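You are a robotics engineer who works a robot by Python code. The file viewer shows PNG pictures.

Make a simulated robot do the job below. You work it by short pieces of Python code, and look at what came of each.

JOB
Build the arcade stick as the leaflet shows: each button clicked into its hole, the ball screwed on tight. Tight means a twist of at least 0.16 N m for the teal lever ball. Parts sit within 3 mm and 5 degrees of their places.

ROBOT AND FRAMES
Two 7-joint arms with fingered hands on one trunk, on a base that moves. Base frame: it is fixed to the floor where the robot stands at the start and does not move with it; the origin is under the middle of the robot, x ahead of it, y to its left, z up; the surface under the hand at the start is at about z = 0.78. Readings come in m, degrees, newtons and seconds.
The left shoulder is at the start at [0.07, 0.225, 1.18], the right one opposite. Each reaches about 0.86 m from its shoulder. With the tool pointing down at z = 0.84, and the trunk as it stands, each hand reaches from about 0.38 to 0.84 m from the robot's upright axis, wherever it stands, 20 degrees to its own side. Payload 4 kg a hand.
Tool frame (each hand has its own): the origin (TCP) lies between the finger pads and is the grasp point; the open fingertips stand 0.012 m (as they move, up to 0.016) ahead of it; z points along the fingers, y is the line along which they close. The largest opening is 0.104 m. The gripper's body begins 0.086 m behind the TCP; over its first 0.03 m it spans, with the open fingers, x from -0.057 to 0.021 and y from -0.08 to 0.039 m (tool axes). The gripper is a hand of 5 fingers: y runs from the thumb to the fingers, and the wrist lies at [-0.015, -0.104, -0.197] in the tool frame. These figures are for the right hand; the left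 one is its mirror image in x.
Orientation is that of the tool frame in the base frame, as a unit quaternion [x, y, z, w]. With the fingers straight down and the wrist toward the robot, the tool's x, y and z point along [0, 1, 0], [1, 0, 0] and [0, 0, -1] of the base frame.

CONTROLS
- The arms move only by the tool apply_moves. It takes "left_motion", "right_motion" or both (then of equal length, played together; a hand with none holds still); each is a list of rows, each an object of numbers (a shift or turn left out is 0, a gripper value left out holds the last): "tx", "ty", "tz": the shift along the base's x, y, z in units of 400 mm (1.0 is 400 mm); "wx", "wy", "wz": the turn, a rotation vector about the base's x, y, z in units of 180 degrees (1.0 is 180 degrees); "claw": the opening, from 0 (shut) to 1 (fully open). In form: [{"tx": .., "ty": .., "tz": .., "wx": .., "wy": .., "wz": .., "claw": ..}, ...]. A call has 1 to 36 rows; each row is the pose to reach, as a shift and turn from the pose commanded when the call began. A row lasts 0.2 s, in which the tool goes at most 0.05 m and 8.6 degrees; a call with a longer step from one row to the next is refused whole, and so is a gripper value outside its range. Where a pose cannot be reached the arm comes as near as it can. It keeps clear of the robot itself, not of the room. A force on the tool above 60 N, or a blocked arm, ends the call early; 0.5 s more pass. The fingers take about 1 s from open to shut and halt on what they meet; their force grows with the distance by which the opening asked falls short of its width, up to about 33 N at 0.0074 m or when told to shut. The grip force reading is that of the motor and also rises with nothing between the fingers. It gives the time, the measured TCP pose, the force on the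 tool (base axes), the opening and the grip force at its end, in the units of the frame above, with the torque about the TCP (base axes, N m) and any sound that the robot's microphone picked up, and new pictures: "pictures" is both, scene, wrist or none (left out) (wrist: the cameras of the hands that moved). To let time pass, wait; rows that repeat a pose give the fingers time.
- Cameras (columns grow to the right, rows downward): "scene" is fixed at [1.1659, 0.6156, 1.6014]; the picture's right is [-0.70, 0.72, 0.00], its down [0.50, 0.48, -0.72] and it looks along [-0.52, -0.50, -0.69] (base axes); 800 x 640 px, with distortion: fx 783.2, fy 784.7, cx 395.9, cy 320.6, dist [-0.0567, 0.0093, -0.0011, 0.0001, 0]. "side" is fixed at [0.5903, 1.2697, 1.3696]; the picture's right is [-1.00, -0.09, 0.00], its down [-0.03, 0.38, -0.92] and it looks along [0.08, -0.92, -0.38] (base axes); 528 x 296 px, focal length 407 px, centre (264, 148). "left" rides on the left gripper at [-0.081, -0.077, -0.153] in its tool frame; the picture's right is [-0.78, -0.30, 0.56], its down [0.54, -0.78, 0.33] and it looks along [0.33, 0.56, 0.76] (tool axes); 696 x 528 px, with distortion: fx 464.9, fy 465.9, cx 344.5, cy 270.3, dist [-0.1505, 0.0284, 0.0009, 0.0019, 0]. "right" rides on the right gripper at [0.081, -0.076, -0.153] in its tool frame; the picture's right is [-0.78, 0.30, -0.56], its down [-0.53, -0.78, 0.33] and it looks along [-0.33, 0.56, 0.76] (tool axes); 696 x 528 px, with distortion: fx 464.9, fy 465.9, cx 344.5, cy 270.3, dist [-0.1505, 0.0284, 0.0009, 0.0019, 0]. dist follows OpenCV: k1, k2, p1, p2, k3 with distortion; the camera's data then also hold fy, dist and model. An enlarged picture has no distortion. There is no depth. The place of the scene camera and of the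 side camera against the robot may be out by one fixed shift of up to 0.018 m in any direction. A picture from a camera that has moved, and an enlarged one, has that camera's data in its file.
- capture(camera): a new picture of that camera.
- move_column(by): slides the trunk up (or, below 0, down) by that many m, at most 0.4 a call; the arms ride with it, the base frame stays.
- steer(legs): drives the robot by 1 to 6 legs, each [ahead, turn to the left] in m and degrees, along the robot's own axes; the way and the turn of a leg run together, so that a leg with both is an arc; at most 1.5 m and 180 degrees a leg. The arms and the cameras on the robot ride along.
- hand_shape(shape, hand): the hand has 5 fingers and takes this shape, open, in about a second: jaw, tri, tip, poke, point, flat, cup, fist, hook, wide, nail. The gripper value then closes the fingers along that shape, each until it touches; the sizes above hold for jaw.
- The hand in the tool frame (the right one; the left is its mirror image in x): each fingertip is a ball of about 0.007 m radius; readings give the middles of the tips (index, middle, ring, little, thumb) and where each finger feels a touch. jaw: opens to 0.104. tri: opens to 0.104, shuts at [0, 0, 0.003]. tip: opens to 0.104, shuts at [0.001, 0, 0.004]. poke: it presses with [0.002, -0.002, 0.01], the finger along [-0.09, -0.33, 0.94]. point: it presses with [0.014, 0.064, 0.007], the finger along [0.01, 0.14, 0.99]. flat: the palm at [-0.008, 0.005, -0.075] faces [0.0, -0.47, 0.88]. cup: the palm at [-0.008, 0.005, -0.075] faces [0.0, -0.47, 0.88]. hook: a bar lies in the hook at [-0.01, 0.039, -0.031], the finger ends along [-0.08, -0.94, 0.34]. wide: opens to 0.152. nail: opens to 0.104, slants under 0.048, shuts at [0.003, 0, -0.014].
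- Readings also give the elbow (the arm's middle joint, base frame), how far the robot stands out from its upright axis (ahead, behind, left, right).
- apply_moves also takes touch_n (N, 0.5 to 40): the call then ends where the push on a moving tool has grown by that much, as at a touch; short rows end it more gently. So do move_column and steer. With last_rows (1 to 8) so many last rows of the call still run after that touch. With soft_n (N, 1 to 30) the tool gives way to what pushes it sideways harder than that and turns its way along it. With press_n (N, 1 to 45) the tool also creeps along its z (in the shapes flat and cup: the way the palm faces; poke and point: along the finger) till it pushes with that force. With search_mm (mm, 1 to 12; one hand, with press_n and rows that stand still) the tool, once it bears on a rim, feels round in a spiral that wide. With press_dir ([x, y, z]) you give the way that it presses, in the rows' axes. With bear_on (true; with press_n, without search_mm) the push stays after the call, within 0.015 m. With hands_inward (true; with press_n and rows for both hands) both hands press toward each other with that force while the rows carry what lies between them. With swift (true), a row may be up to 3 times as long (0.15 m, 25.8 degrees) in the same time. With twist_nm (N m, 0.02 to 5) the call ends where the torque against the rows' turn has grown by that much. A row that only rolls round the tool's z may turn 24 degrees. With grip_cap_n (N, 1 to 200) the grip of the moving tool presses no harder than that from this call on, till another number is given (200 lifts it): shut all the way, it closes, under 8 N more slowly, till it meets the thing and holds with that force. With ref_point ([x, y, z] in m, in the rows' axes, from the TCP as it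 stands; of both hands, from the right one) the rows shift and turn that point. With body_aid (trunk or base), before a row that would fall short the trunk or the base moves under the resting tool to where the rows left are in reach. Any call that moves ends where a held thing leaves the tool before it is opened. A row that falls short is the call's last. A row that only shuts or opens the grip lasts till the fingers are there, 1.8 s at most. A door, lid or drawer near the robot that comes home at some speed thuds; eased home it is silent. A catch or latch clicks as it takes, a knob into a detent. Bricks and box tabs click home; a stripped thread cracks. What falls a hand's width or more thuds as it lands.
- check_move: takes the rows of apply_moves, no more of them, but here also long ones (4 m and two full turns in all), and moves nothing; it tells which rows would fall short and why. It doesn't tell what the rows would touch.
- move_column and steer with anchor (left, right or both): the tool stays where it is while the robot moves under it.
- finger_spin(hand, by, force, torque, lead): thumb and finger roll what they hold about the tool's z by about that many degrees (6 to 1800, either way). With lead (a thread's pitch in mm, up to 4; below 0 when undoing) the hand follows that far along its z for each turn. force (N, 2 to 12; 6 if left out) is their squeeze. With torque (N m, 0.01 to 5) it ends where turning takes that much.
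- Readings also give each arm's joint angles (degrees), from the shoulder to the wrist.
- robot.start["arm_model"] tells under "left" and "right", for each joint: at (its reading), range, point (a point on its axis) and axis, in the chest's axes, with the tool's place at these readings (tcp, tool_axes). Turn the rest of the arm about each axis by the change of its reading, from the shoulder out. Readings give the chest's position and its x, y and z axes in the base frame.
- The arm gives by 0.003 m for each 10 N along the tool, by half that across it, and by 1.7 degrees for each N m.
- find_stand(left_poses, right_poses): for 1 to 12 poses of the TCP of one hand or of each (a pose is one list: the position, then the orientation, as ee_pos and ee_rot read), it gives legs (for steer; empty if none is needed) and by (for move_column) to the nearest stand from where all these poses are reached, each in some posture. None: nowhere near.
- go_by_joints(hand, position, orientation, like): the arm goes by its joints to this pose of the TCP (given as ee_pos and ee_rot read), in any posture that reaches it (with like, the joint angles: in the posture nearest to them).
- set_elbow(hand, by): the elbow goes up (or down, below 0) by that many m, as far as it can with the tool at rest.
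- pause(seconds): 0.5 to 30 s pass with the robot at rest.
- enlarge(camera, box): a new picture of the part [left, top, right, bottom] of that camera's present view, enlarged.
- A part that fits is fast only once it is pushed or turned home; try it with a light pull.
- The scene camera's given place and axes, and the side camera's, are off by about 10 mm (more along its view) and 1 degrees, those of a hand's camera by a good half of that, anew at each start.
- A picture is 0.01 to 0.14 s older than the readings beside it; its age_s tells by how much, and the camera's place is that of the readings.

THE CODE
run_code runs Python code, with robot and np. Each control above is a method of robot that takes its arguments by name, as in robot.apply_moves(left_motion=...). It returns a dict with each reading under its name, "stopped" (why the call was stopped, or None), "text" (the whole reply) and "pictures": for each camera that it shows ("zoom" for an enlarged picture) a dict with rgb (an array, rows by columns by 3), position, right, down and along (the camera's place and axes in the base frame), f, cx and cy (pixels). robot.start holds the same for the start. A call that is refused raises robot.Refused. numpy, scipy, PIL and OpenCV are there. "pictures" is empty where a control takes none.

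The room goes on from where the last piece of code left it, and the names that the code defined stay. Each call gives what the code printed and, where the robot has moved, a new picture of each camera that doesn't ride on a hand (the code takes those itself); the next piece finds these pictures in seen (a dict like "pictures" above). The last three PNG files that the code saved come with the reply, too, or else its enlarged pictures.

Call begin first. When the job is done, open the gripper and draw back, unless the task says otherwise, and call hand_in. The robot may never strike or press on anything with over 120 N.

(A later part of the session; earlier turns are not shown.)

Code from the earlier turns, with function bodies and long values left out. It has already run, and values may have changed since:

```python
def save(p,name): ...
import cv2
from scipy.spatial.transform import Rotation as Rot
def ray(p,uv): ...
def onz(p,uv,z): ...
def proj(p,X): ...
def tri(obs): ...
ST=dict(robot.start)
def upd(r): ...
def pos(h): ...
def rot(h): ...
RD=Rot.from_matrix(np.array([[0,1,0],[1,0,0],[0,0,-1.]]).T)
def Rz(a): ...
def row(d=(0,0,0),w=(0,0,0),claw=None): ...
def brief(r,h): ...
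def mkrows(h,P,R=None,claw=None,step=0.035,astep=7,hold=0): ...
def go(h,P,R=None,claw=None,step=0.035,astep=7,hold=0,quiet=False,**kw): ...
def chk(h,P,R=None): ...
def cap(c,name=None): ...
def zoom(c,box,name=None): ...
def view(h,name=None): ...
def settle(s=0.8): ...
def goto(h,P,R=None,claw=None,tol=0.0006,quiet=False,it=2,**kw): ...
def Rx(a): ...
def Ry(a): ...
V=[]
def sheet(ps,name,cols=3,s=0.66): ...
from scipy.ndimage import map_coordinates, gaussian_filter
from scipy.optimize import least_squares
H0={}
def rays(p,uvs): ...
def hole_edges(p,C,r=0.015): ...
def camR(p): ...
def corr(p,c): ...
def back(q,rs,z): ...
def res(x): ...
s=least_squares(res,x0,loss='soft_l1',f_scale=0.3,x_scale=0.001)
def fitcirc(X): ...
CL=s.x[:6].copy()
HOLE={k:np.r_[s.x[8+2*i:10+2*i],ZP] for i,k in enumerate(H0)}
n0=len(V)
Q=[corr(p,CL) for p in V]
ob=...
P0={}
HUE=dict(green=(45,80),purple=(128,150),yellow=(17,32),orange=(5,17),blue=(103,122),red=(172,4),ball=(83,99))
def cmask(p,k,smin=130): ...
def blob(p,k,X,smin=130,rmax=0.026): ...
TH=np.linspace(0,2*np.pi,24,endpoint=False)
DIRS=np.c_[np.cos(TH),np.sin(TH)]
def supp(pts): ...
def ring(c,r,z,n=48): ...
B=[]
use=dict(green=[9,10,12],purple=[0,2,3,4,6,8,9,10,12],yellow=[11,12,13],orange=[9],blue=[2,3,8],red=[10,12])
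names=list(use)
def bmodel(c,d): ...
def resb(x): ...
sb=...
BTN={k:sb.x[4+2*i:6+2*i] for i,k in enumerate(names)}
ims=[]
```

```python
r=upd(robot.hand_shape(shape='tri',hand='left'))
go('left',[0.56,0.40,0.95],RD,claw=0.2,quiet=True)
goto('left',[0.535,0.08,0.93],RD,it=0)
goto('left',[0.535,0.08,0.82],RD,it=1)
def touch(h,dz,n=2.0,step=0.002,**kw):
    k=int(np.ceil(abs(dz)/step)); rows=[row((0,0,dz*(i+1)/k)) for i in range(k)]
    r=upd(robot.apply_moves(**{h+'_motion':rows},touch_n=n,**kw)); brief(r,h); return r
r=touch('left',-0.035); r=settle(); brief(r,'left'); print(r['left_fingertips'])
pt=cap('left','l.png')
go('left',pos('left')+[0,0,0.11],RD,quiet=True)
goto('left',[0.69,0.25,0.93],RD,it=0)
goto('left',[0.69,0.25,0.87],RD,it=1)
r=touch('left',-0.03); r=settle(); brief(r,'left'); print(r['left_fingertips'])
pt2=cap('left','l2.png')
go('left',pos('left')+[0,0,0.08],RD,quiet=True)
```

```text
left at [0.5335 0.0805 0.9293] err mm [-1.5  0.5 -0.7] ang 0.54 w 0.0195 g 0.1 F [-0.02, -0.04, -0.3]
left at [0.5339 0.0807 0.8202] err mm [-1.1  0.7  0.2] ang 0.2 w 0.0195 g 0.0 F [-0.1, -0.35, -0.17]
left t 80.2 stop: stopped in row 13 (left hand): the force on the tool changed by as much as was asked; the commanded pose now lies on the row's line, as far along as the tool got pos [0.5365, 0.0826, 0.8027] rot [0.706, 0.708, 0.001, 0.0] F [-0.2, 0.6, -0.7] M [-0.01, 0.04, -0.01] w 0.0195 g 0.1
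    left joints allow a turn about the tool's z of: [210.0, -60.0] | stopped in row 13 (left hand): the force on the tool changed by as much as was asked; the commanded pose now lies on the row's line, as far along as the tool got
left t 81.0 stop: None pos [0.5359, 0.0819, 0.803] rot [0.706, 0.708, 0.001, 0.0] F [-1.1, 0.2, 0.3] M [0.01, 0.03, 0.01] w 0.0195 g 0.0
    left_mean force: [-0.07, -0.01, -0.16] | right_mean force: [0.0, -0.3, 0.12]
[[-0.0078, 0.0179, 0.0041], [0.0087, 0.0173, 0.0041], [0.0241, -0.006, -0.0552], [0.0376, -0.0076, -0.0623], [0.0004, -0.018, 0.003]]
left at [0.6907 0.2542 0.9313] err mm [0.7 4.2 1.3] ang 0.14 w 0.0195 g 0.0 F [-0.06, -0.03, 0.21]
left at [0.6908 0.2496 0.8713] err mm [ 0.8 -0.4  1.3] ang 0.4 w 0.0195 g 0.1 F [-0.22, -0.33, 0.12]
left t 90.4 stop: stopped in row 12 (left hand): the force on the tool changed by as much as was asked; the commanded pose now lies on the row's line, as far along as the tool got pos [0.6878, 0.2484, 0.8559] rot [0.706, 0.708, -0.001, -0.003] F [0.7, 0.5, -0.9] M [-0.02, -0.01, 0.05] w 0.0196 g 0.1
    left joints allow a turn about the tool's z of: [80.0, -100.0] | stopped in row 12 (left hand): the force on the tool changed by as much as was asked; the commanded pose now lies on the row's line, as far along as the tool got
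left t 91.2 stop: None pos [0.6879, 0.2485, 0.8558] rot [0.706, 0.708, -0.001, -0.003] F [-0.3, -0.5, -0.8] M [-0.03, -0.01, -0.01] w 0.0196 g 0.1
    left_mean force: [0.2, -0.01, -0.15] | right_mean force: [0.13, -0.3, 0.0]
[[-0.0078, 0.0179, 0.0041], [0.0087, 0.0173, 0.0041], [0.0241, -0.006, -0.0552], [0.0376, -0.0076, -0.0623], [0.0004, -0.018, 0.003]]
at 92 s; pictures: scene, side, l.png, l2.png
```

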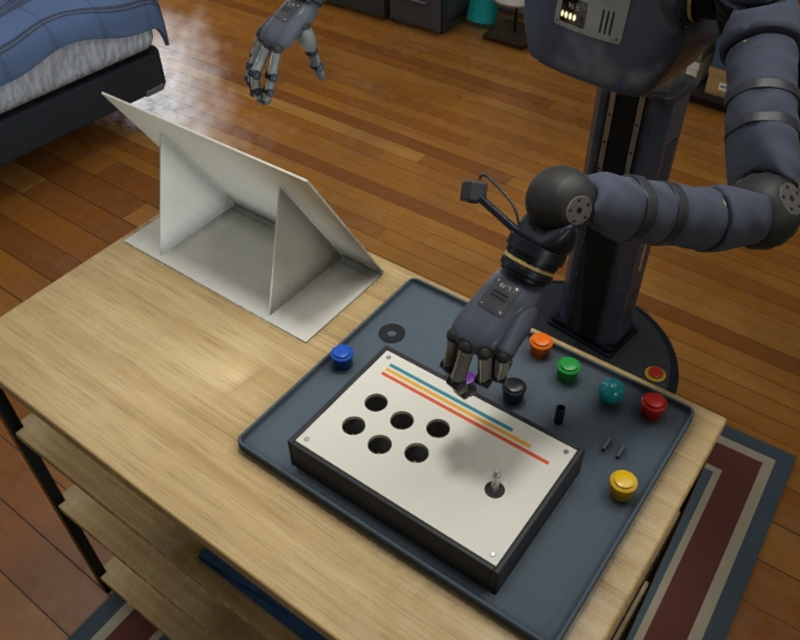

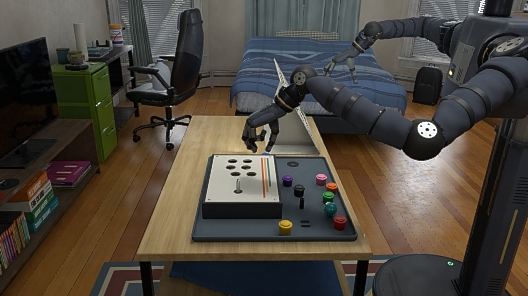

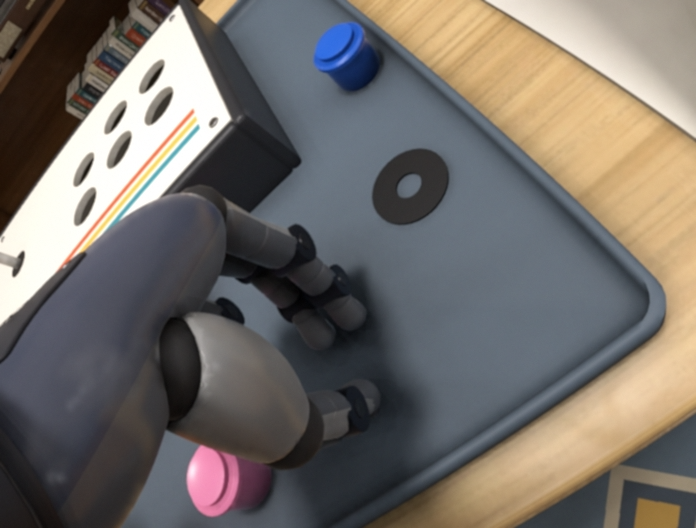

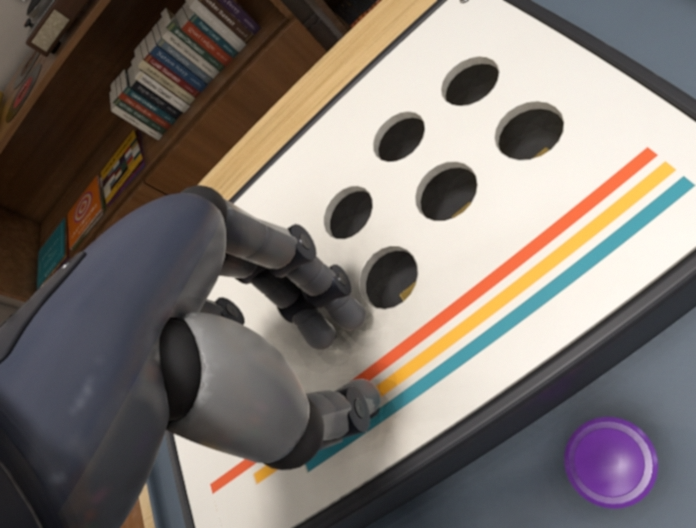

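```python
V+= [pt,pt2]
E=[]
for vi,p in enumerate(V):
    for hi,k in enumerate(H0):
        if (vi==8 and k in('green','orange')) or vi==14: continue
        e=hole_edges(corr(p,CL),HOLE[k])
        if e is not None and len(e)>40: E.append((vi,hi,e,rays(p,e)))
vs=sorted(set(e[0] for e in E)); print(vs)
def pert(p,d):
    q=dict(p); q['position']=np.array(p['position'])+d[:3]; M=Rot.from_rotvec(d[3:]).as_matrix()@camR(p); q['right'],q['down'],q['along']=M.T; return q
def res2(x,zp=None):
    out=[]
    Q={v:corr(pert(V[v],x[20+6*i:26+6*i]),x[:6]) for i,v in enumerate(vs)}
    for vi,hi,e,rs in E:
        X=back(Q[vi],rs[::3],x[6]); out.append((np.linalg.norm(X[:,:2]-x[8+2*hi:10+2*hi],axis=1)-x[7])/0.0003)
    out.append(x[:3]/0.005); out.append(x[3:6]/0.01)
    d=x[20:].reshape(-1,6); out.append((d[:,:3]/0.0005).ravel()); out.append((d[:,3:]/0.0015).ravel())
    if zp: out.append([(x[6]-zp)/0.001])
    return np.concatenate(out)
for zp in [None,0.843]:
    s2=least_squares(res2,np.r_[s.x,np.zeros(6*len(vs))],x_scale=0.001,kwargs=dict(zp=zp))
    sd=np.sqrt(np.diag(np.linalg.inv(s2.jac.T@s2.jac)))
    print(s2.x[:3]*1000,np.degrees(s2.x[3:6]),s2.x[6:8],'sd',sd[:3]*1000,sd[6]*1000,sd[8:10]*1000); print(s2.x[8:20].reshape(-1,2).tolist()); print(np.round(s2.x[20:].reshape(-1,6)*1000,1))
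r=settle()
z=zoom('left',[270,270,420,440])
def tips(h): return pos(h)+rot(h).apply(np.array(ST[h+'_fingertips']))
im=z['rgb'].copy()
for c,col in [(np.zeros(6),(255,0,0)),(CL,(0,255,0)),(s2.x[:6],(0,128,255))]:
    q=corr(z,c)
    for t in tips('left')[[0,1,4]]:
        uv=proj(q,t)[0]; R=0.007*q['f']/np.dot(t-q['position'],q['along']); cv2.circle(im,(int(uv[0]),int(uv[1])),int(R),col,1)
save(im,'z.png')
```

```text
[0, 1, 2, 3, 4, 5, 6, 7, 8, 9, 15]
[ 0.1776 -2.8138 -3.8395] [-0.4986  0.1373  0.0379] [0.8413 0.0145] sd [0.8484 0.7575 1.0671] 1.2092243103919413 [0.6839 0.6358]
[[0.7627262211742065, 0.22566642461835054], [0.7839635613521603, 0.18442083975391724], [0.7855110422786861, 0.1406522808239191], [0.7174875187398817, 0.21991305161833896], [0.7387229804621094, 0.17862540543729863], [0.7402907726009698, 0.13484015073741754]]
[[ 0.4  0.3 -0.2  1.   0.4 -0.1]
 [ 0.2  0.  -0.3 -0.3 -0.1 -0.3]
 [-0.3 -0.2 -0.4 -0.5  1.5  0.2]
 [ 0.4  0.3  0.3  0.7 -1.5  0.8]
 [-0.3 -0.1 -0.  -0.5  1.   0.1]
 [-0.1  0.6 -0.2  1.   0.9  0.4]
 [ 0.  -0.2 -0.1 -0.3  0.5 -0.8]
 [-0.3 -0.3 -0.3 -0.8  1.1 -0.8]
 [ 0.2 -0.1  0.5 -0.6 -1.9  0.1]
 [-0.3  0.3  0.   0.6 -0.7  0.6]
 [ 0.1 -0.5  0.7 -0.7 -0.8 -0.2]]
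[-0.3233 -3.0224 -4.4941] [-0.4928  0.1407  0.0437] [0.8423 0.0145] sd [0.7091 0.7318 0.8762] 0.7699746853254473 [0.6702 0.6347]
[[0.7625836963001058, 0.22564161497790017], [0.7838038674126803, 0.18441567542041007], [0.7853444433920398, 0.14067050207231838], [0.7173686736180016, 0.2198987464466938], [0.7385871332378638, 0.17862961563098065], [0.7401478296424036, 0.13486813712806284]]
[[ 0.4  0.3 -0.2  1.   0.4 -0.1]
 [ 0.1  0.  -0.3 -0.3 -0.1 -0.2]
 [-0.3 -0.2 -0.4 -0.6  1.5  0.2]
 [ 0.4  0.3  0.3  0.7 -1.4  0.7]
 [-0.5 -0.2  0.  -0.5  1.3  0.1]
 [-0.1  0.6 -0.2  1.   0.9  0.4]
 [ 0.1 -0.3 -0.1 -0.6  0.4 -0.9]
 [-0.1 -0.1 -0.2 -0.5  0.9 -0.6]
 [ 0.3 -0.1  0.5 -0.5 -1.9  0.2]
 [-0.3  0.3  0.1  0.6 -0.8  0.6]
 [ 0.1 -0.5  0.7 -0.7 -0.9 -0.2]]
at 93 s; pictures: scene, side, z.png
```

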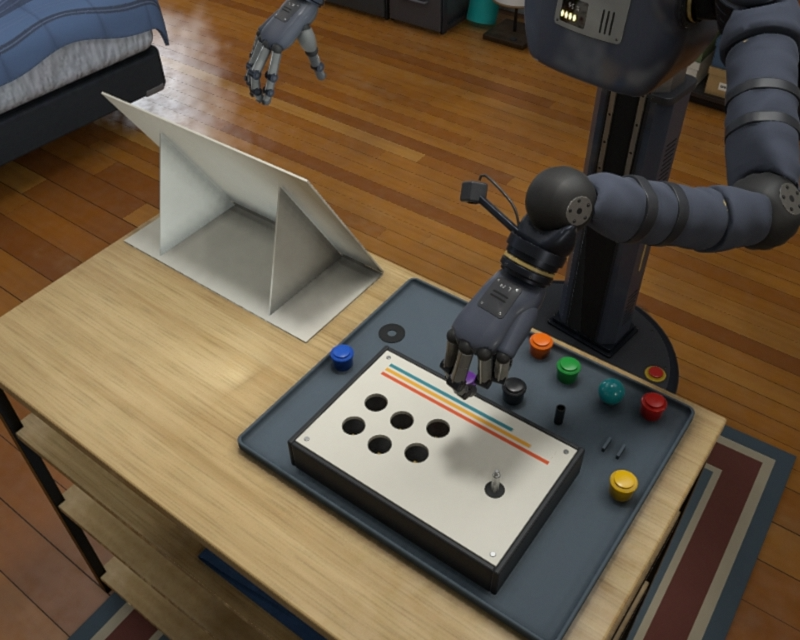

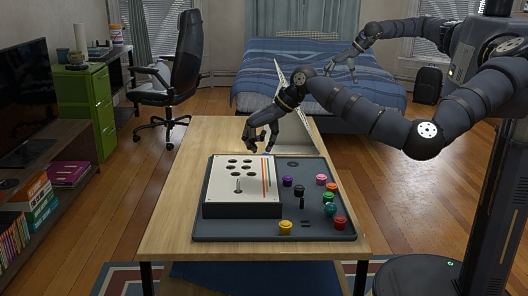

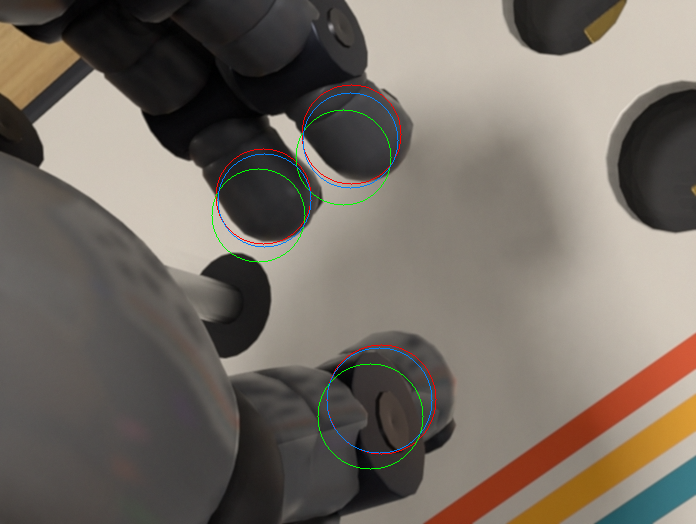

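```python
CL=s2.x[:6].copy(); ZP=s2.x[6]; HOLE={k:np.r_[s2.x[8+2*i:10+2*i],ZP] for i,k in enumerate(H0)}
Q=[corr(p,CL) for p in V]
for k,o in ob.items():
    if len(o)>1:
        X,e=tri([(Q[i],uv) for i,uv in o]); print(k,X,np.round(e,4))
    else: X=onz(Q[o[0][0]],o[0][1],0.815); print(k,X)
    P0[k]=X
print('case', onz(Q[13],(1243-696,229),ZP),onz(Q[13],(1080-696,71),ZP),onz(Q[8],(489,195),ZP),onz(Q[8],(365,62),ZP))
print('case bottom',onz(Q[13],(1258-696,260),0.79),onz(Q[8],(511,221),0.79))
go('left',[0.65,0.35,0.96],Rz(5)*RD,claw=0.5,quiet=True)
goto('left',[0.611,0.427,0.88],Rz(15)*RD)
def zoomat(h,X,half=0.035,name=None,c=None):
    p=corr(cap(h),CL if c is None else c); uv=proj(p,X)[0]; R=max(half*p['f']/np.dot(X-p['position'],p['along']),44)
    z=zoom(h,[max(0,uv[0]-R*1.32),max(0,uv[1]-R),min(696,uv[0]+R*1.32),min(528,uv[1]+R)],name)
    z=corr(z,CL if c is None else c); z['tcp']=pos(h); z['R']=rot(h); return z
zy=zoomat('left',np.array([0.611,0.425,0.805]),name='z.png'); cap('left','l.png');
```

```text
green [0.4986 0.2648 0.8126] [0.0004 0.0009 0.0006]
purple [0.6132 0.1761 0.8146] [0.0005 0.0005 0.0011 0.0007]
yellow [0.6111 0.4248 0.8134] [0.0012 0.0015 0.0006]
orange [0.4853 0.2086 0.815 ]
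blue [0.6922 0.0188 0.8166] [0.0005 0.0021 0.0025]
red [0.474  0.3867 0.8167] [0.0002 0.0002]
ball [0.4962 0.3348 0.8107] [0.0011 0.0003 0.0014 0.0009]
sleeve [0.5711 0.304  0.8159] [0.0011 0.0001 0.0014 0.0005]
washer [0.6017 0.0274 0.7905] [0.0013 0.0007 0.0016 0.0007]
black [0.5805 0.2326 0.8129] [0.0012 0.0011 0.0012]
pink [0.5125 0.156  0.8166] [0.0003 0.0003]
lever [0.7428 0.3278 0.8736] [0.0007 0.001  0.0008 0.0013]
case [0.6224 0.3695 0.8423] [0.8189 0.3963 0.8423] [0.657  0.0764 0.8423] [0.8525 0.0992 0.8423]
case bottom [0.6238 0.3699 0.79  ] [0.6612 0.0738 0.79  ]
left at [0.6116 0.4283 0.8802] err mm [0.6 1.3 0.2] ang 0.31 w 0.0498 g 0.0 F [0.27, 0.19, -0.09]
at 100 s; pictures: scene, side, z.png, l.png
```

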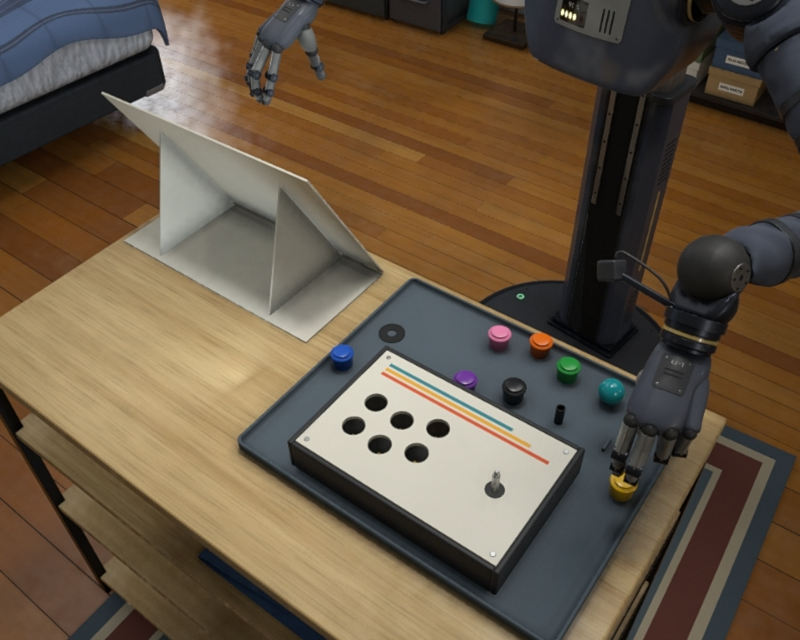

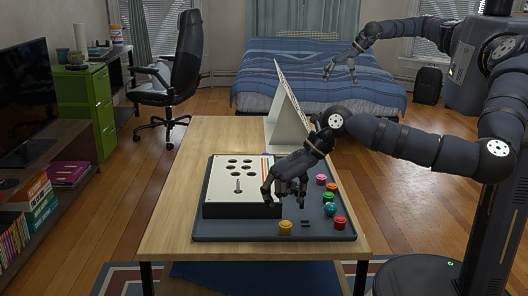

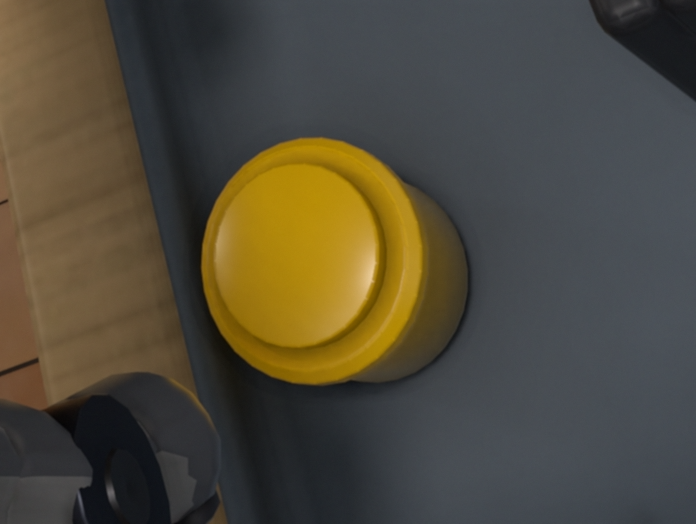

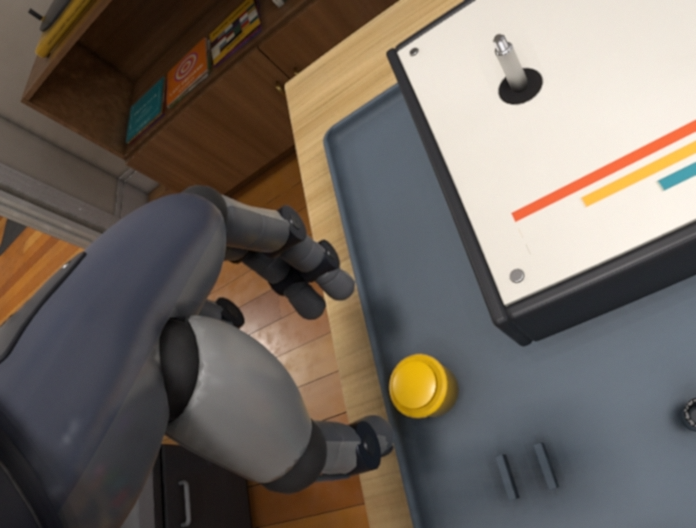

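```python
TH=np.linspace(0,2*np.pi,48,endpoint=False); DIRS=np.c_[np.cos(TH),np.sin(TH)]
ZT=0.7905
b=blob(zy,'yellow',np.array([0.611,0.425,0.805]),smin=190); sp=supp(b)+0.5
def bm(c,z0,rb,hf,rf): return np.r_[ring(c,rb,z0),ring(c,rf,z0+hf),ring(c,rf,z0+hf+0.002)]
f=least_squares(lambda x:supp(proj(zy,bm(x[:2],ZT,*x[2:])))-sp,[0.611,0.425,0.0145,0.02,0.0165],x_scale=0.001,loss='soft_l1')
print(f.x,np.std(f.fun))
im=zy['rgb'].copy()
for uv in proj(zy,bm(f.x[:2],ZT,*f.x[2:])): cv2.circle(im,(int(uv[0]),int(uv[1])),1,(255,0,0),-1)
cv2.polylines(im,[b.astype(np.int32)],True,(0,255,0),1)
save(im,'z.png')
zs=zoom('side',[262,205,310,245],'z2.png'); print({k:v for k,v in zs.items() if k!='rgb'},zs['rgb'].shape, np.dot(np.array([0.611,0.425,0.805])-zs['position'],zs['along'])/zs['f'])
```

```text
[0.607  0.4217 0.0027 0.0317 0.0158] 0.893504858147644
{'position': array([0.5903, 1.2697, 1.3696]), 'right': array([-0.9959, -0.09  ,  0.    ]), 'down': array([-0.0346,  0.3833, -0.923 ]), 'along': array([ 0.083 , -0.9192, -0.3848]), 'f': 3009.0, 'cx': 101.2, 'cy': -421.8, 'age_s': 0.095} (296, 528, 3) 0.00033081569292123627
at 100 s; pictures: z.png, z2.png
```

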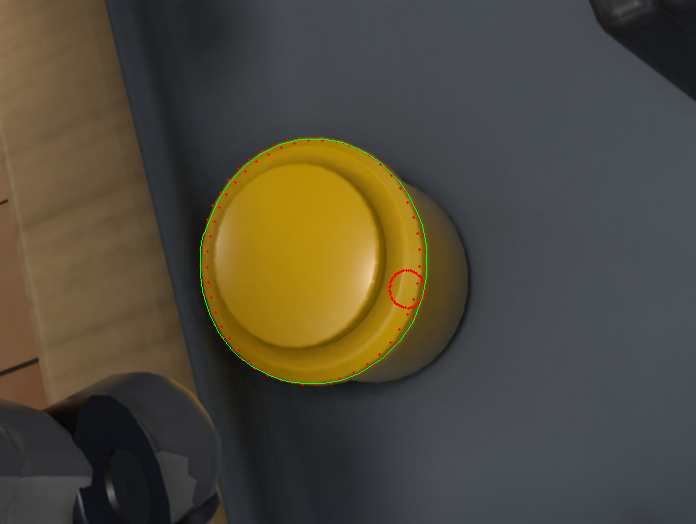

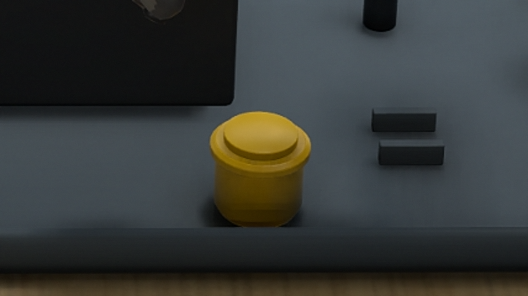

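```python
b=blob(zy,'yellow',np.array([0.611,0.425,0.805]),smin=60,rmax=0.02); 
m=cmask(zy,'yellow',50); m[:,:198]=0; m[385:]=0;m[:120]=0; m[370:,:230]=0
n,lab,st,cen=cv2.connectedComponentsWithStats(cv2.morphologyEx(m,cv2.MORPH_OPEN,np.ones((5,5))));i=1+np.argmax(st[1:,4]);ys,xs=np.nonzero(lab==i); b=cv2.convexHull(np.c_[xs,ys].astype(np.int32))[:,0].astype(float)
sp=supp(b)+0.5
f=least_squares(lambda x:supp(proj(zy,bm(x[:2],ZT,*x[2:])))-sp,[0.611,0.425,0.0145,0.02,0.0165],x_scale=0.001,loss='soft_l1')
print(f.x,np.std(f.fun))
im=zy['rgb'].copy()
for uv in proj(zy,np.r_[bm(f.x[:2],ZT,*f.x[2:]),ring(f.x[:2],0.012,ZT+0.028)]): cv2.circle(im,(int(uv[0]),int(uv[1])),1,(255,0,0),-1)
cv2.polylines(im,[b.astype(np.int32)],True,(0,255,0),1)
save(im,'z.png')
```

```text
[0.6098 0.427  0.0148 0.0198 0.017 ] 0.483292092781924
at 100 s; pictures: z.png
```

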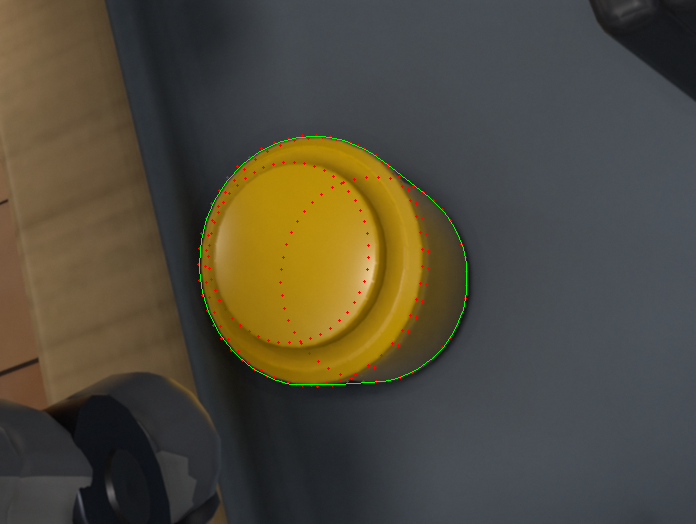

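```python
RB,RF,HF=0.0147,0.0169,0.0198
ZG=0.8155
def fine(h,P,R,tol=0.0006,n=4,quiet=False):
    P=np.array(P,float)
    for i in range(n):
        e=P-pos(h); ea=np.degrees((R*rot(h).inv()).magnitude())
        if np.linalg.norm(e)<tol and ea<0.4: break
        r=go(h,P,R,quiet=True,step=0.01,hold=1); settle(0.5)
        if r['stopped']: break
    if not quiet: print('fine',h,pos(h),'err',(pos(h)-P)*1000,round(np.degrees((R*rot(h).inv()).magnitude()),2),'F',ST.get(h+'_mean force'))
Ry_=Rz(15)*RD
c=f.x[:2]
goto('left',[c[0],c[1],0.84],Ry_,it=1)
fine('left',[c[0],c[1],ZG],Ry_)
z1=zoomat('left',pos('left'),0.04,'z1.png')
zs=zoom('side',[250,190,330,245],'z2.png')
```

```text
left at [0.6106 0.428  0.8402] err mm [0.8464 1.0468 0.2   ] ang 0.27 w 0.0498 g 0.0 F [0.06, 0.33, 0.26]
fine left [0.6098 0.4262 0.8147] err [ 0.0464 -0.7532 -0.8   ] 0.48 F [0.13, -0.32, 0.32]
at 107 s; pictures: scene, side, z1.png, z2.png
```

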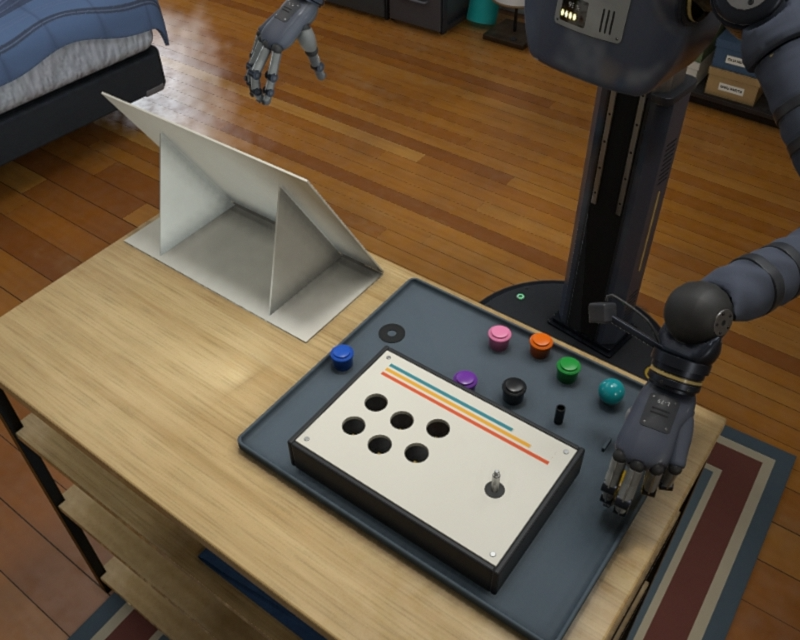

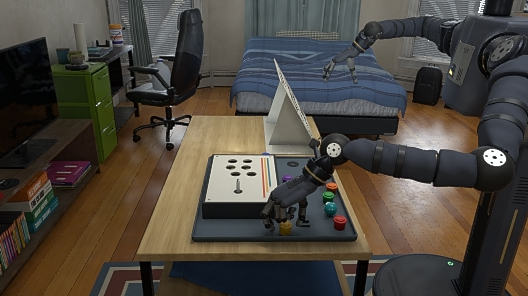

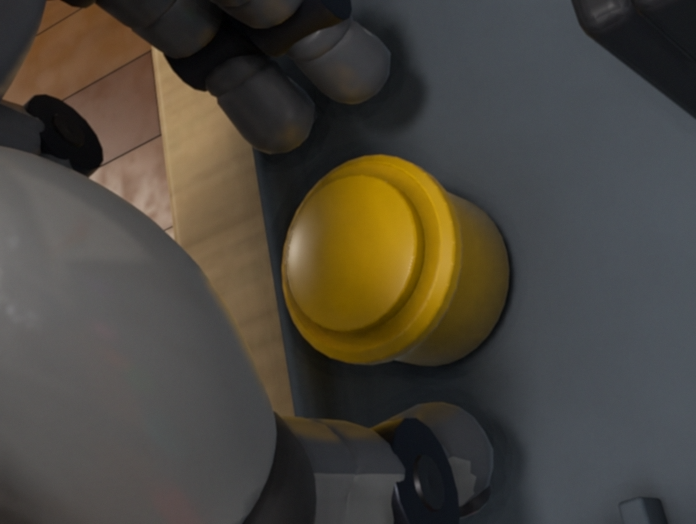

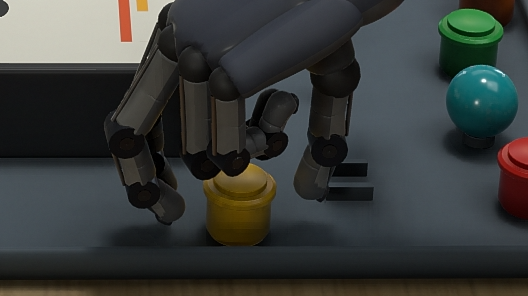

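```python
def grip(h,claw,cap_n=None,n=2):
    kw={} if cap_n is None else dict(grip_cap_n=cap_n)
    r=upd(robot.apply_moves(**{h+'_motion':[row(claw=claw)]*n},**kw)); brief(r,h); print(r[h+'_fingertips']); return r
def fitbtn(z,k,X0,smin=60,tilt=True,show=None):
    # X0: guess of bottom centre
    b=blob(z,k,X0+[0,0,0.013],smin=smin,rmax=0.024); sp=supp(b)+0.5
    def mod(x):
        M=bm([0,0],0,RB,HF,RF)
        if tilt: M=Rot.from_rotvec([x[3],x[4],0]).apply(M)
        return M+x[:3]
    ff=least_squares(lambda x:supp(proj(z,mod(x)))-sp,np.r_[X0,0,0] if tilt else X0,x_scale=0.001,loss='cauchy',f_scale=1.0)
    if show:
        im=z['rgb'].copy()
        for uv in proj(z,mod(ff.x)): cv2.circle(im,(int(uv[0]),int(uv[1])),1,(255,0,0) if k!='red' else (0,0,255),-1)
        cv2.polylines(im,[b.astype(np.int32)],True,(0,255,0),1); save(im,show)
    print('btn',k,ff.x[:3],np.degrees(ff.x[3:]),'res',round(float(np.median(abs(ff.fun))),2),round(float(np.max(abs(ff.fun))),1))
    return ff.x
fitbtn(z1,'yellow',np.r_[c,ZT],tilt=False)
r=grip('left',0,8,n=3)
r=settle()
z2=zoomat('left',pos('left'),0.04,'z1.png')
go('left',pos('left')+[0,0,0.03],None,step=0.008); settle()
z3=zoomat('left',pos('left'),0.04,'z2.png')
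zs=zoom('side',[250,180,330,235],'z3.png')
```

```text
btn yellow [0.61   0.4255 0.7903] [] res 0.24 1.1
left t 109.5 stop: None pos [0.6098, 0.4261, 0.8146] rot [0.61, 0.793, 0.004, 0.0] F [0.7, -0.3, 0.9] M [0.0, 0.01, -0.01] w 0.0256 g 7.0
    left_mean force: [0.12, -0.17, -0.05] | left_touch: [[-0.0063, 0.0155, 0.0035], [0.0067, 0.0153, 0.0039], -, -, [0.0002, -0.0158, 0.0028]] | right_mean force: [-0.04, 0.14, 0.18] | left joints allow a turn about the tool's z of: [90.0, -120.0]
[[-0.0096, 0.0194, 0.0034], [0.0094, 0.0193, 0.0038], [0.0239, -0.0069, -0.0625], [0.0358, -0.0084, -0.0675], [-0.0001, -0.0223, 0.0032]]
left t 111.6 stop: None pos [0.6093, 0.4261, 0.8444] rot [0.61, 0.793, 0.003, 0.0] F [0.1, -0.6, 0.4] M [0.02, 0.01, 0.01] w 0.0248 g 7.6
    left_touch: [[-0.0051, 0.0164, 0.0039], [0.0069, 0.0162, 0.003], -, -, [0.0003, -0.0155, 0.0028]] | left joints allow a turn about the tool's z of: [100.0, -120.0]
at 112 s; pictures: scene, side, z1.png, z2.png, z3.png
```

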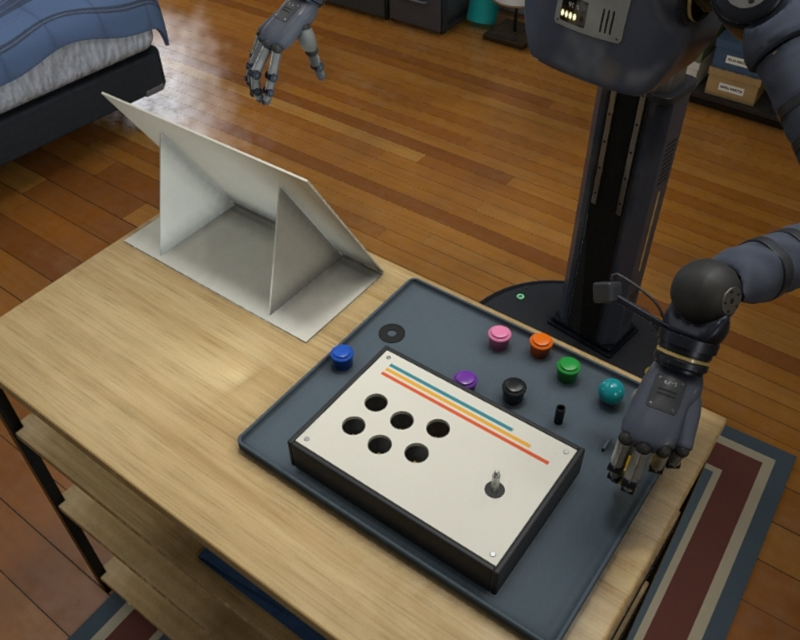

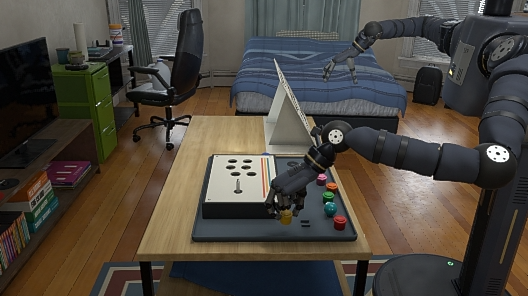

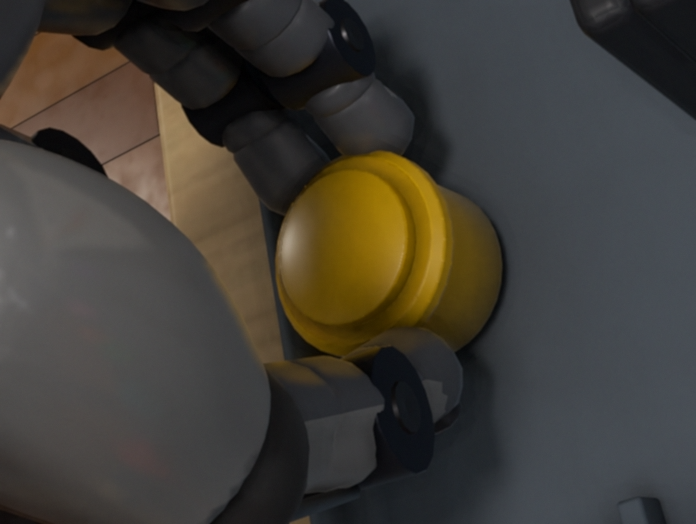

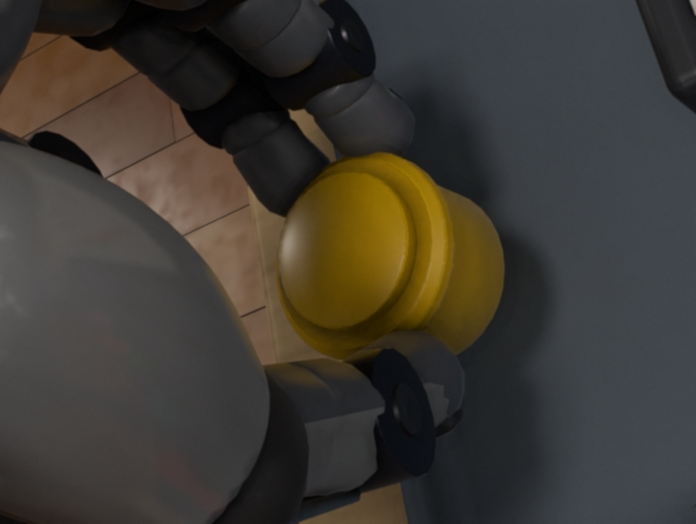

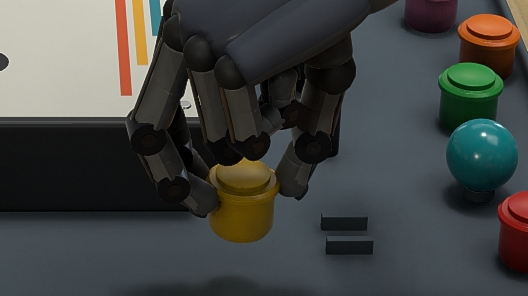

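```python
def inhand(z,k,show=None,tilt=True,smin=60):
    X0=z['tcp']+z['R'].apply([0,0,0.0245]); x=fitbtn(z,k,X0,tilt=tilt,show=show,smin=smin)
    o=z['R'].inv().apply(x[:3]-z['tcp']); print('in tool',o*1000); return o,x
inhand(z2,'yellow'); inhand(z3,'yellow'); o,_=inhand(z3,'yellow',tilt=False,show='z1.png')
go('left',pos('left')+[0,0,0.10],None,quiet=True)
RH=Rz(0)*RD
Hh=HOLE['yellow']
go('left',[0.70,0.20,0.94],RH,quiet=True)
goto('left',[Hh[0],Hh[1],0.92],RH,it=0)
goto('left',[Hh[0],Hh[1],0.885],RH,it=1)
print(ST['left_joint angles'],ST['left_width'],ST['left_fingertips'])
z4=zoomat('left',pos('left')-[0,0,0.02],0.065,'z2.png'); cap('left','l.png');
```

```text
btn yellow [0.6062 0.4163 0.8126] [  5.9134 -12.2618] res 1.21 21.4
in tool [-8.688  -6.0167  1.9096]
btn yellow [0.6049 0.4161 0.8439] [  9.9212 -13.396 ] res 1.62 23.0
in tool [-8.7743 -7.0224  0.9605]
btn yellow [0.6096 0.4254 0.8223] [] res 1.8 34.1
in tool [-1.1619 -0.1796 22.61  ]
left at [0.7871 0.1432 0.9227] err mm [1.7556 2.5295 2.7   ] ang 0.2 w 0.0253 g 7.9 F [-0.31, -0.11, -0.06]
left at [0.7854 0.1411 0.8848] err mm [ 0.0556  0.4295 -0.2   ] ang 0.2 w 0.0253 g 7.7 F [-0.1, 0.01, 0.01]
[68.9, 5.7, -45.9, 34.7, 30.7, -58.6, 22.6] 0.0253 [[-0.0096, 0.0194, 0.0034], [0.0094, 0.0193, 0.0038], [0.0244, -0.005, -0.066], [0.0378, -0.0055, -0.0714], [-0.0012, -0.021, 0.0031]]
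at 119 s; pictures: scene, side, z1.png, z2.png, l.png
```

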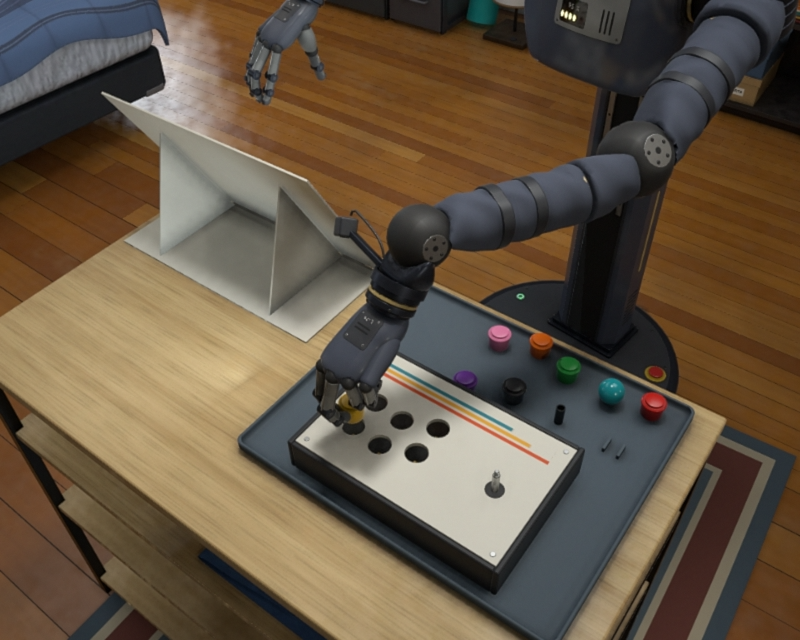

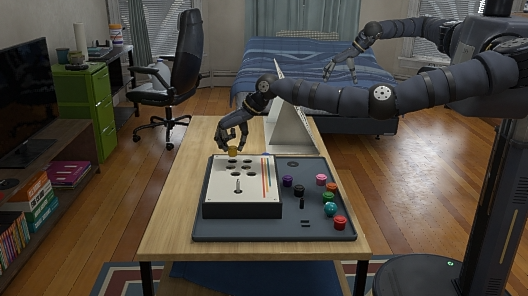

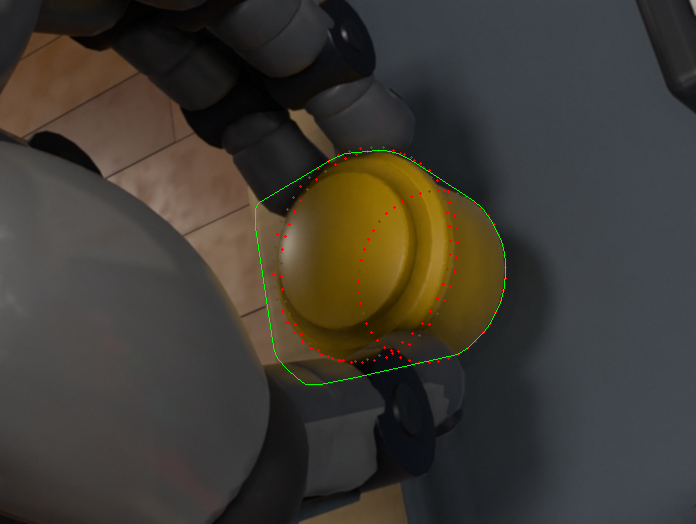

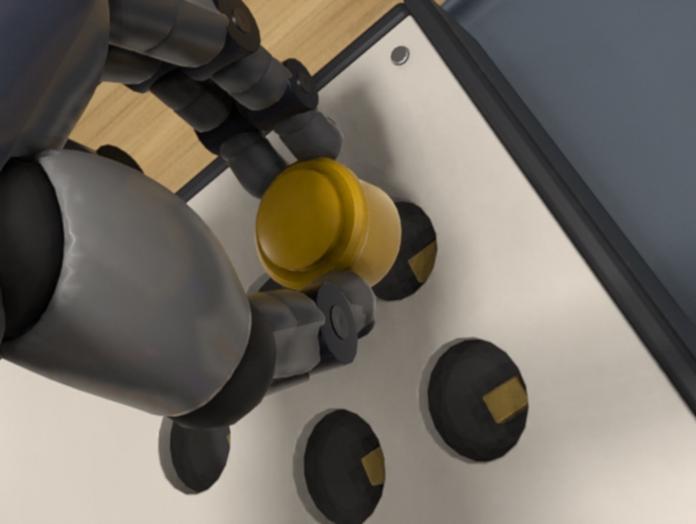

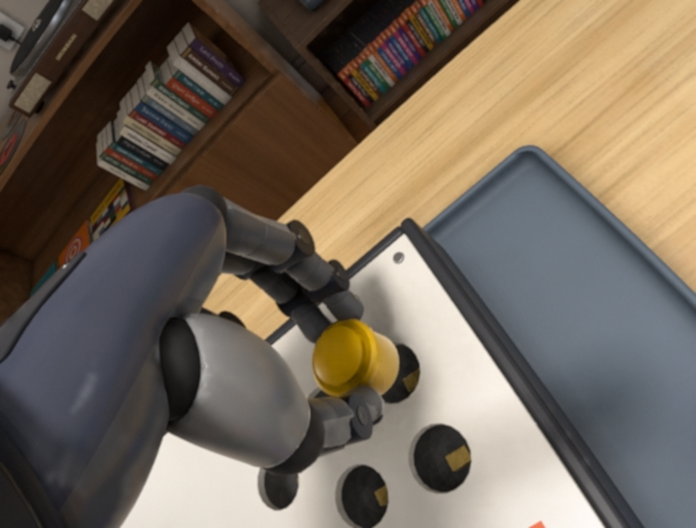

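```python
def lab(p):
    if 'lab' not in p: p['lab']=gaussian_filter(cv2.cvtColor(p['rgb'],cv2.COLOR_RGB2LAB).astype(float),(0.8,0.8,0))
    return p['lab']
def search(p,uv,nrm,rng,mode=None):
    L=lab(p); s=np.arange(-rng,rng+0.01,0.25); H,W=L.shape[:2]
    xs=uv[:,0,None]+nrm[:,0,None]*s; ys=uv[:,1,None]+nrm[:,1,None]*s
    pr=np.stack([map_coordinates(L[...,i],[ys,xs],order=1,mode='nearest') for i in range(3)],-1)
    g=(pr[:,4:]-pr[:,:-4]); s2=s[2:-2]
    if mode=='bright_out': m=np.maximum(g[...,0],0)*(pr[:,4:,0]/pr[:,:,0].max(1,keepdims=True))**6
    elif mode=='chroma':
        ch=np.hypot(pr[...,1]-128,pr[...,2]-128); m=np.maximum(-(ch[:,4:]-ch[:,:-4]),0)*2+0.3*abs(g[...,0])
    else: m=np.linalg.norm(g*[1,1.5,1.5],axis=2)
    j=m.argmax(1); st=m.max(1)
    ok=(j>0)&(j<len(s2)-1)&(uv[:,0]>rng)&(uv[:,0]<W-rng)&(uv[:,1]>rng)&(uv[:,1]<H-rng)
    return s2[j],st,ok
def ringn(p,X):
    uv=proj(p,X); t=np.roll(uv,-1,0)-np.roll(uv,1,0); n=np.c_[t[:,1],-t[:,0]]; n/=np.linalg.norm(n,axis=1)[:,None]
    if np.mean(np.sum(n*(uv-uv.mean(0)),1))<0: n=-n
    return uv,n
def edgefit(p,model,x0,sig,mode=None,rngs=(12,8,5,3),sil=False,thr=4,show=None,sel=None):
    x=np.array(x0,float); x0=x.copy(); sig=np.array(sig,float)
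    for rng in rngs:
        rs=model(x); UN=[ringn(p,X) for X in rs]; uv=np.vstack([u for u,n in UN]); nr=np.vstack([n for u,n in UN])
        keep=np.ones(len(uv),bool)
        if sil:
            hull=cv2.convexHull(uv.astype(np.float32)); keep=np.array([abs(cv2.pointPolygonTest(hull,(float(a),float(b)),True))<0.3 for a,b in uv])
        if sel is not None: keep&=sel(uv,nr)
        d,st,ok=search(p,uv,nr,rng,mode); keep&=ok&(st>thr); tg=uv+nr*d[:,None]
        def rr(x): return np.sum((proj(p,np.vstack(model(x)))[keep]-tg[keep])*nr[keep],1)
        cs=max(0.7,rng/5)
        def fun(x):
            e=rr(x); return np.r_[np.sign(e)*cs*np.sqrt(np.log1p((e/cs)**2))/1.5,(x-x0)/sig]
        x=least_squares(fun,x,x_scale=sig).x
    e=rr(x); info=(int(keep.sum()),int((abs(e)<1).sum()),round(float(np.median(abs(e))),2))
    if show is not None:
        for a in proj(p,np.vstack(model(x)))[keep]: cv2.circle(show,(int(round(a[0])),int(round(a[1]))),1,(0,255,255),-1)
        for a in tg[keep][abs(e)>1]: cv2.circle(show,(int(round(a[0])),int(round(a[1]))),1,(255,0,255),-1)
    return x,info
def btnmodel(x):
    R=Rot.from_rotvec([x[3],x[4],0]); return [R.apply(ring([0,0],r,h,72))+x[:3] for r,h in[(RB,0),(RF,HF),(RF,HF+0.002)]]
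def held(z,show=None,dz=0.0243):
    X0=z['tcp']+z['R'].apply([0,0,dz])
    x,info=edgefit(z,btnmodel,np.r_[X0,0,0],[0.003,0.003,0.0004,0.02,0.02],mode='chroma',sil=True,show=show)
    print('held',x[:3],np.degrees(x[3:]),info,'tool',z['R'].inv().apply(x[:3]-z['tcp'])*1000); return x
RHOLE=0.0148
def holes(z,ks,show=None):
    x,info=edgefit(z,lambda x:[ring(HOLE[k][:2]+x[:2],x[3],ZP+x[2],48) for k in ks],[0,0,0,RHOLE],[0.003,0.003,0.0005,0.0005],mode='bright_out',show=show)
    print('holes off',x*1000,info); return x
for zz in (z1,z2,z3): held(zz)
im=z4['rgb'].copy(); xb=held(z4,im); xh=holes(z4,['red','blue','yellow'],im); save(im,'z.png')
print('delta',(HOLE['yellow'][:2]+xh[:2]-xb[:2])*1000)
```

```text
held [0.6101 0.4259 0.7896] [ 0.6687 -0.8776] (72, 57, 0.49) tool [-0.4704  0.0937 25.0708]
held [0.6113 0.4267 0.7898] [0.6974 0.4336] (54, 46, 0.37) tool [-0.0348  1.3687 24.7732]
held [0.6103 0.4265 0.8204] [-0.108  -0.2196] (57, 45, 0.35) tool [-0.2758  0.7395 24.4991]
held [0.789  0.1397 0.8603] [-0.6559 -0.2501] (72, 59, 0.46) tool [-1.4437  3.5518 24.4928]
holes off [ 2.474  -2.1533  0.1325 14.9983] (112, 111, 0.26)
delta [-1.172  -1.1838]
at 119 s; pictures: z.png
```

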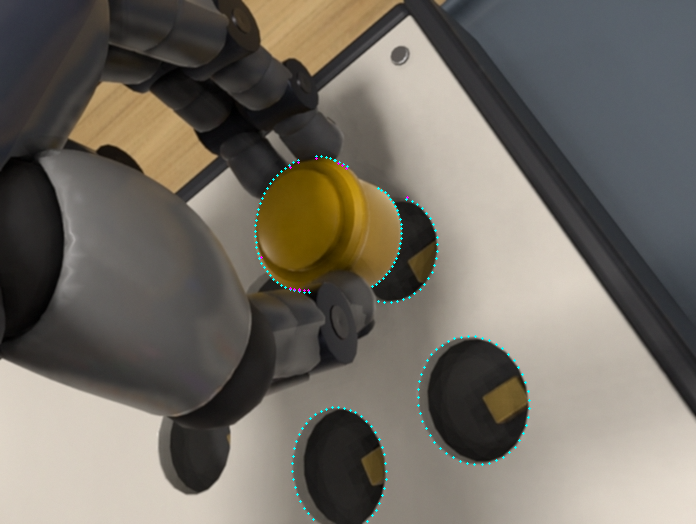

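```python
def nudge(h,d,R=None,hold=1,**kw):
    d=np.array(d,float); n=int(max(1,np.ceil(np.linalg.norm(d)/0.006)))
    w=(R*rot(h).inv()).as_rotvec() if R is not None else np.zeros(3)
    r=upd(robot.apply_moves(**{h+'_motion':[row(d*(i+1)/n,w*(i+1)/n) for i in range(n)]+[row(d,w)]*hold},**kw))
    if r['stopped'] or 'out of reach' in r['text']: brief(r,h)
    return settle(0.5)
def meas(k,ks,name=None):
    z=zoomat('left',pos('left')-[0,0,0.022],0.06); im=z['rgb'].copy(); xb=held(z,im); xh=holes(z,ks,im)
    if name: save(im,name)
    d=np.r_[HOLE[k][:2]+xh[:2]-xb[:2],ZP+xh[2]-xb[2]]; print('delta',d*1000,'tcp',pos('left'),'F',ST.get('left_mean force')); return d
def align(k,ks,gap=0.004,n=5,tol=0.0005):
    for i in range(n):
        d=meas(k,ks,'z.png')
        if np.linalg.norm(d[:2])<tol and abs(d[2]+gap)<0.0015: break
        if i<n-1: nudge('left',[d[0],d[1],d[2]+gap])
    return d
d=align('yellow',['red','blue','yellow'])
```

```text
held [0.789  0.1396 0.8603] [-0.8392 -0.2299] (70, 59, 0.39) tool [-1.4957  3.5373 24.4926]
holes off [ 2.4513 -2.1557  0.1197 14.9954] (105, 103, 0.24)
delta [ -1.1804  -1.1342 -17.8788] tcp [0.7854 0.1411 0.8848] F [-0.1, 0.01, 0.01]
held [0.7865 0.1408 0.8461] [0.3042 0.4361] (70, 56, 0.36) tool [ 2.2485  1.9721 24.563 ]
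holes off [ 0.3304 -0.4737 -0.0225 14.9666] (90, 88, 0.26)
delta [-0.8256 -0.5921 -3.8536] tcp [0.7845 0.1385 0.8707] F [0.08, 0.28, 0.18]
held [0.7854 0.1397 0.8457] [0.227  0.6605] (70, 59, 0.4) tool [-0.5617  1.1852 24.4856]
holes off [ 0.4042 -1.6853  0.0644 14.9765] (89, 87, 0.25)
delta [ 0.3273 -0.6911 -3.339 ] tcp [0.7842 0.1402 0.8702] F [-0.14, -0.16, 0.02]
held [0.7858 0.1407 0.8474] [0.2418 0.4654] (69, 54, 0.42) tool [ 1.432   1.7888 24.5915]
holes off [ 0.874  -0.2579  0.159  14.9706] (88, 86, 0.26)
delta [ 0.399  -0.2593 -4.9422] tcp [0.784  0.1392 0.872 ] F [0.12, -0.43, -0.19]
at 123 s; pictures: scene, side, z.png
```

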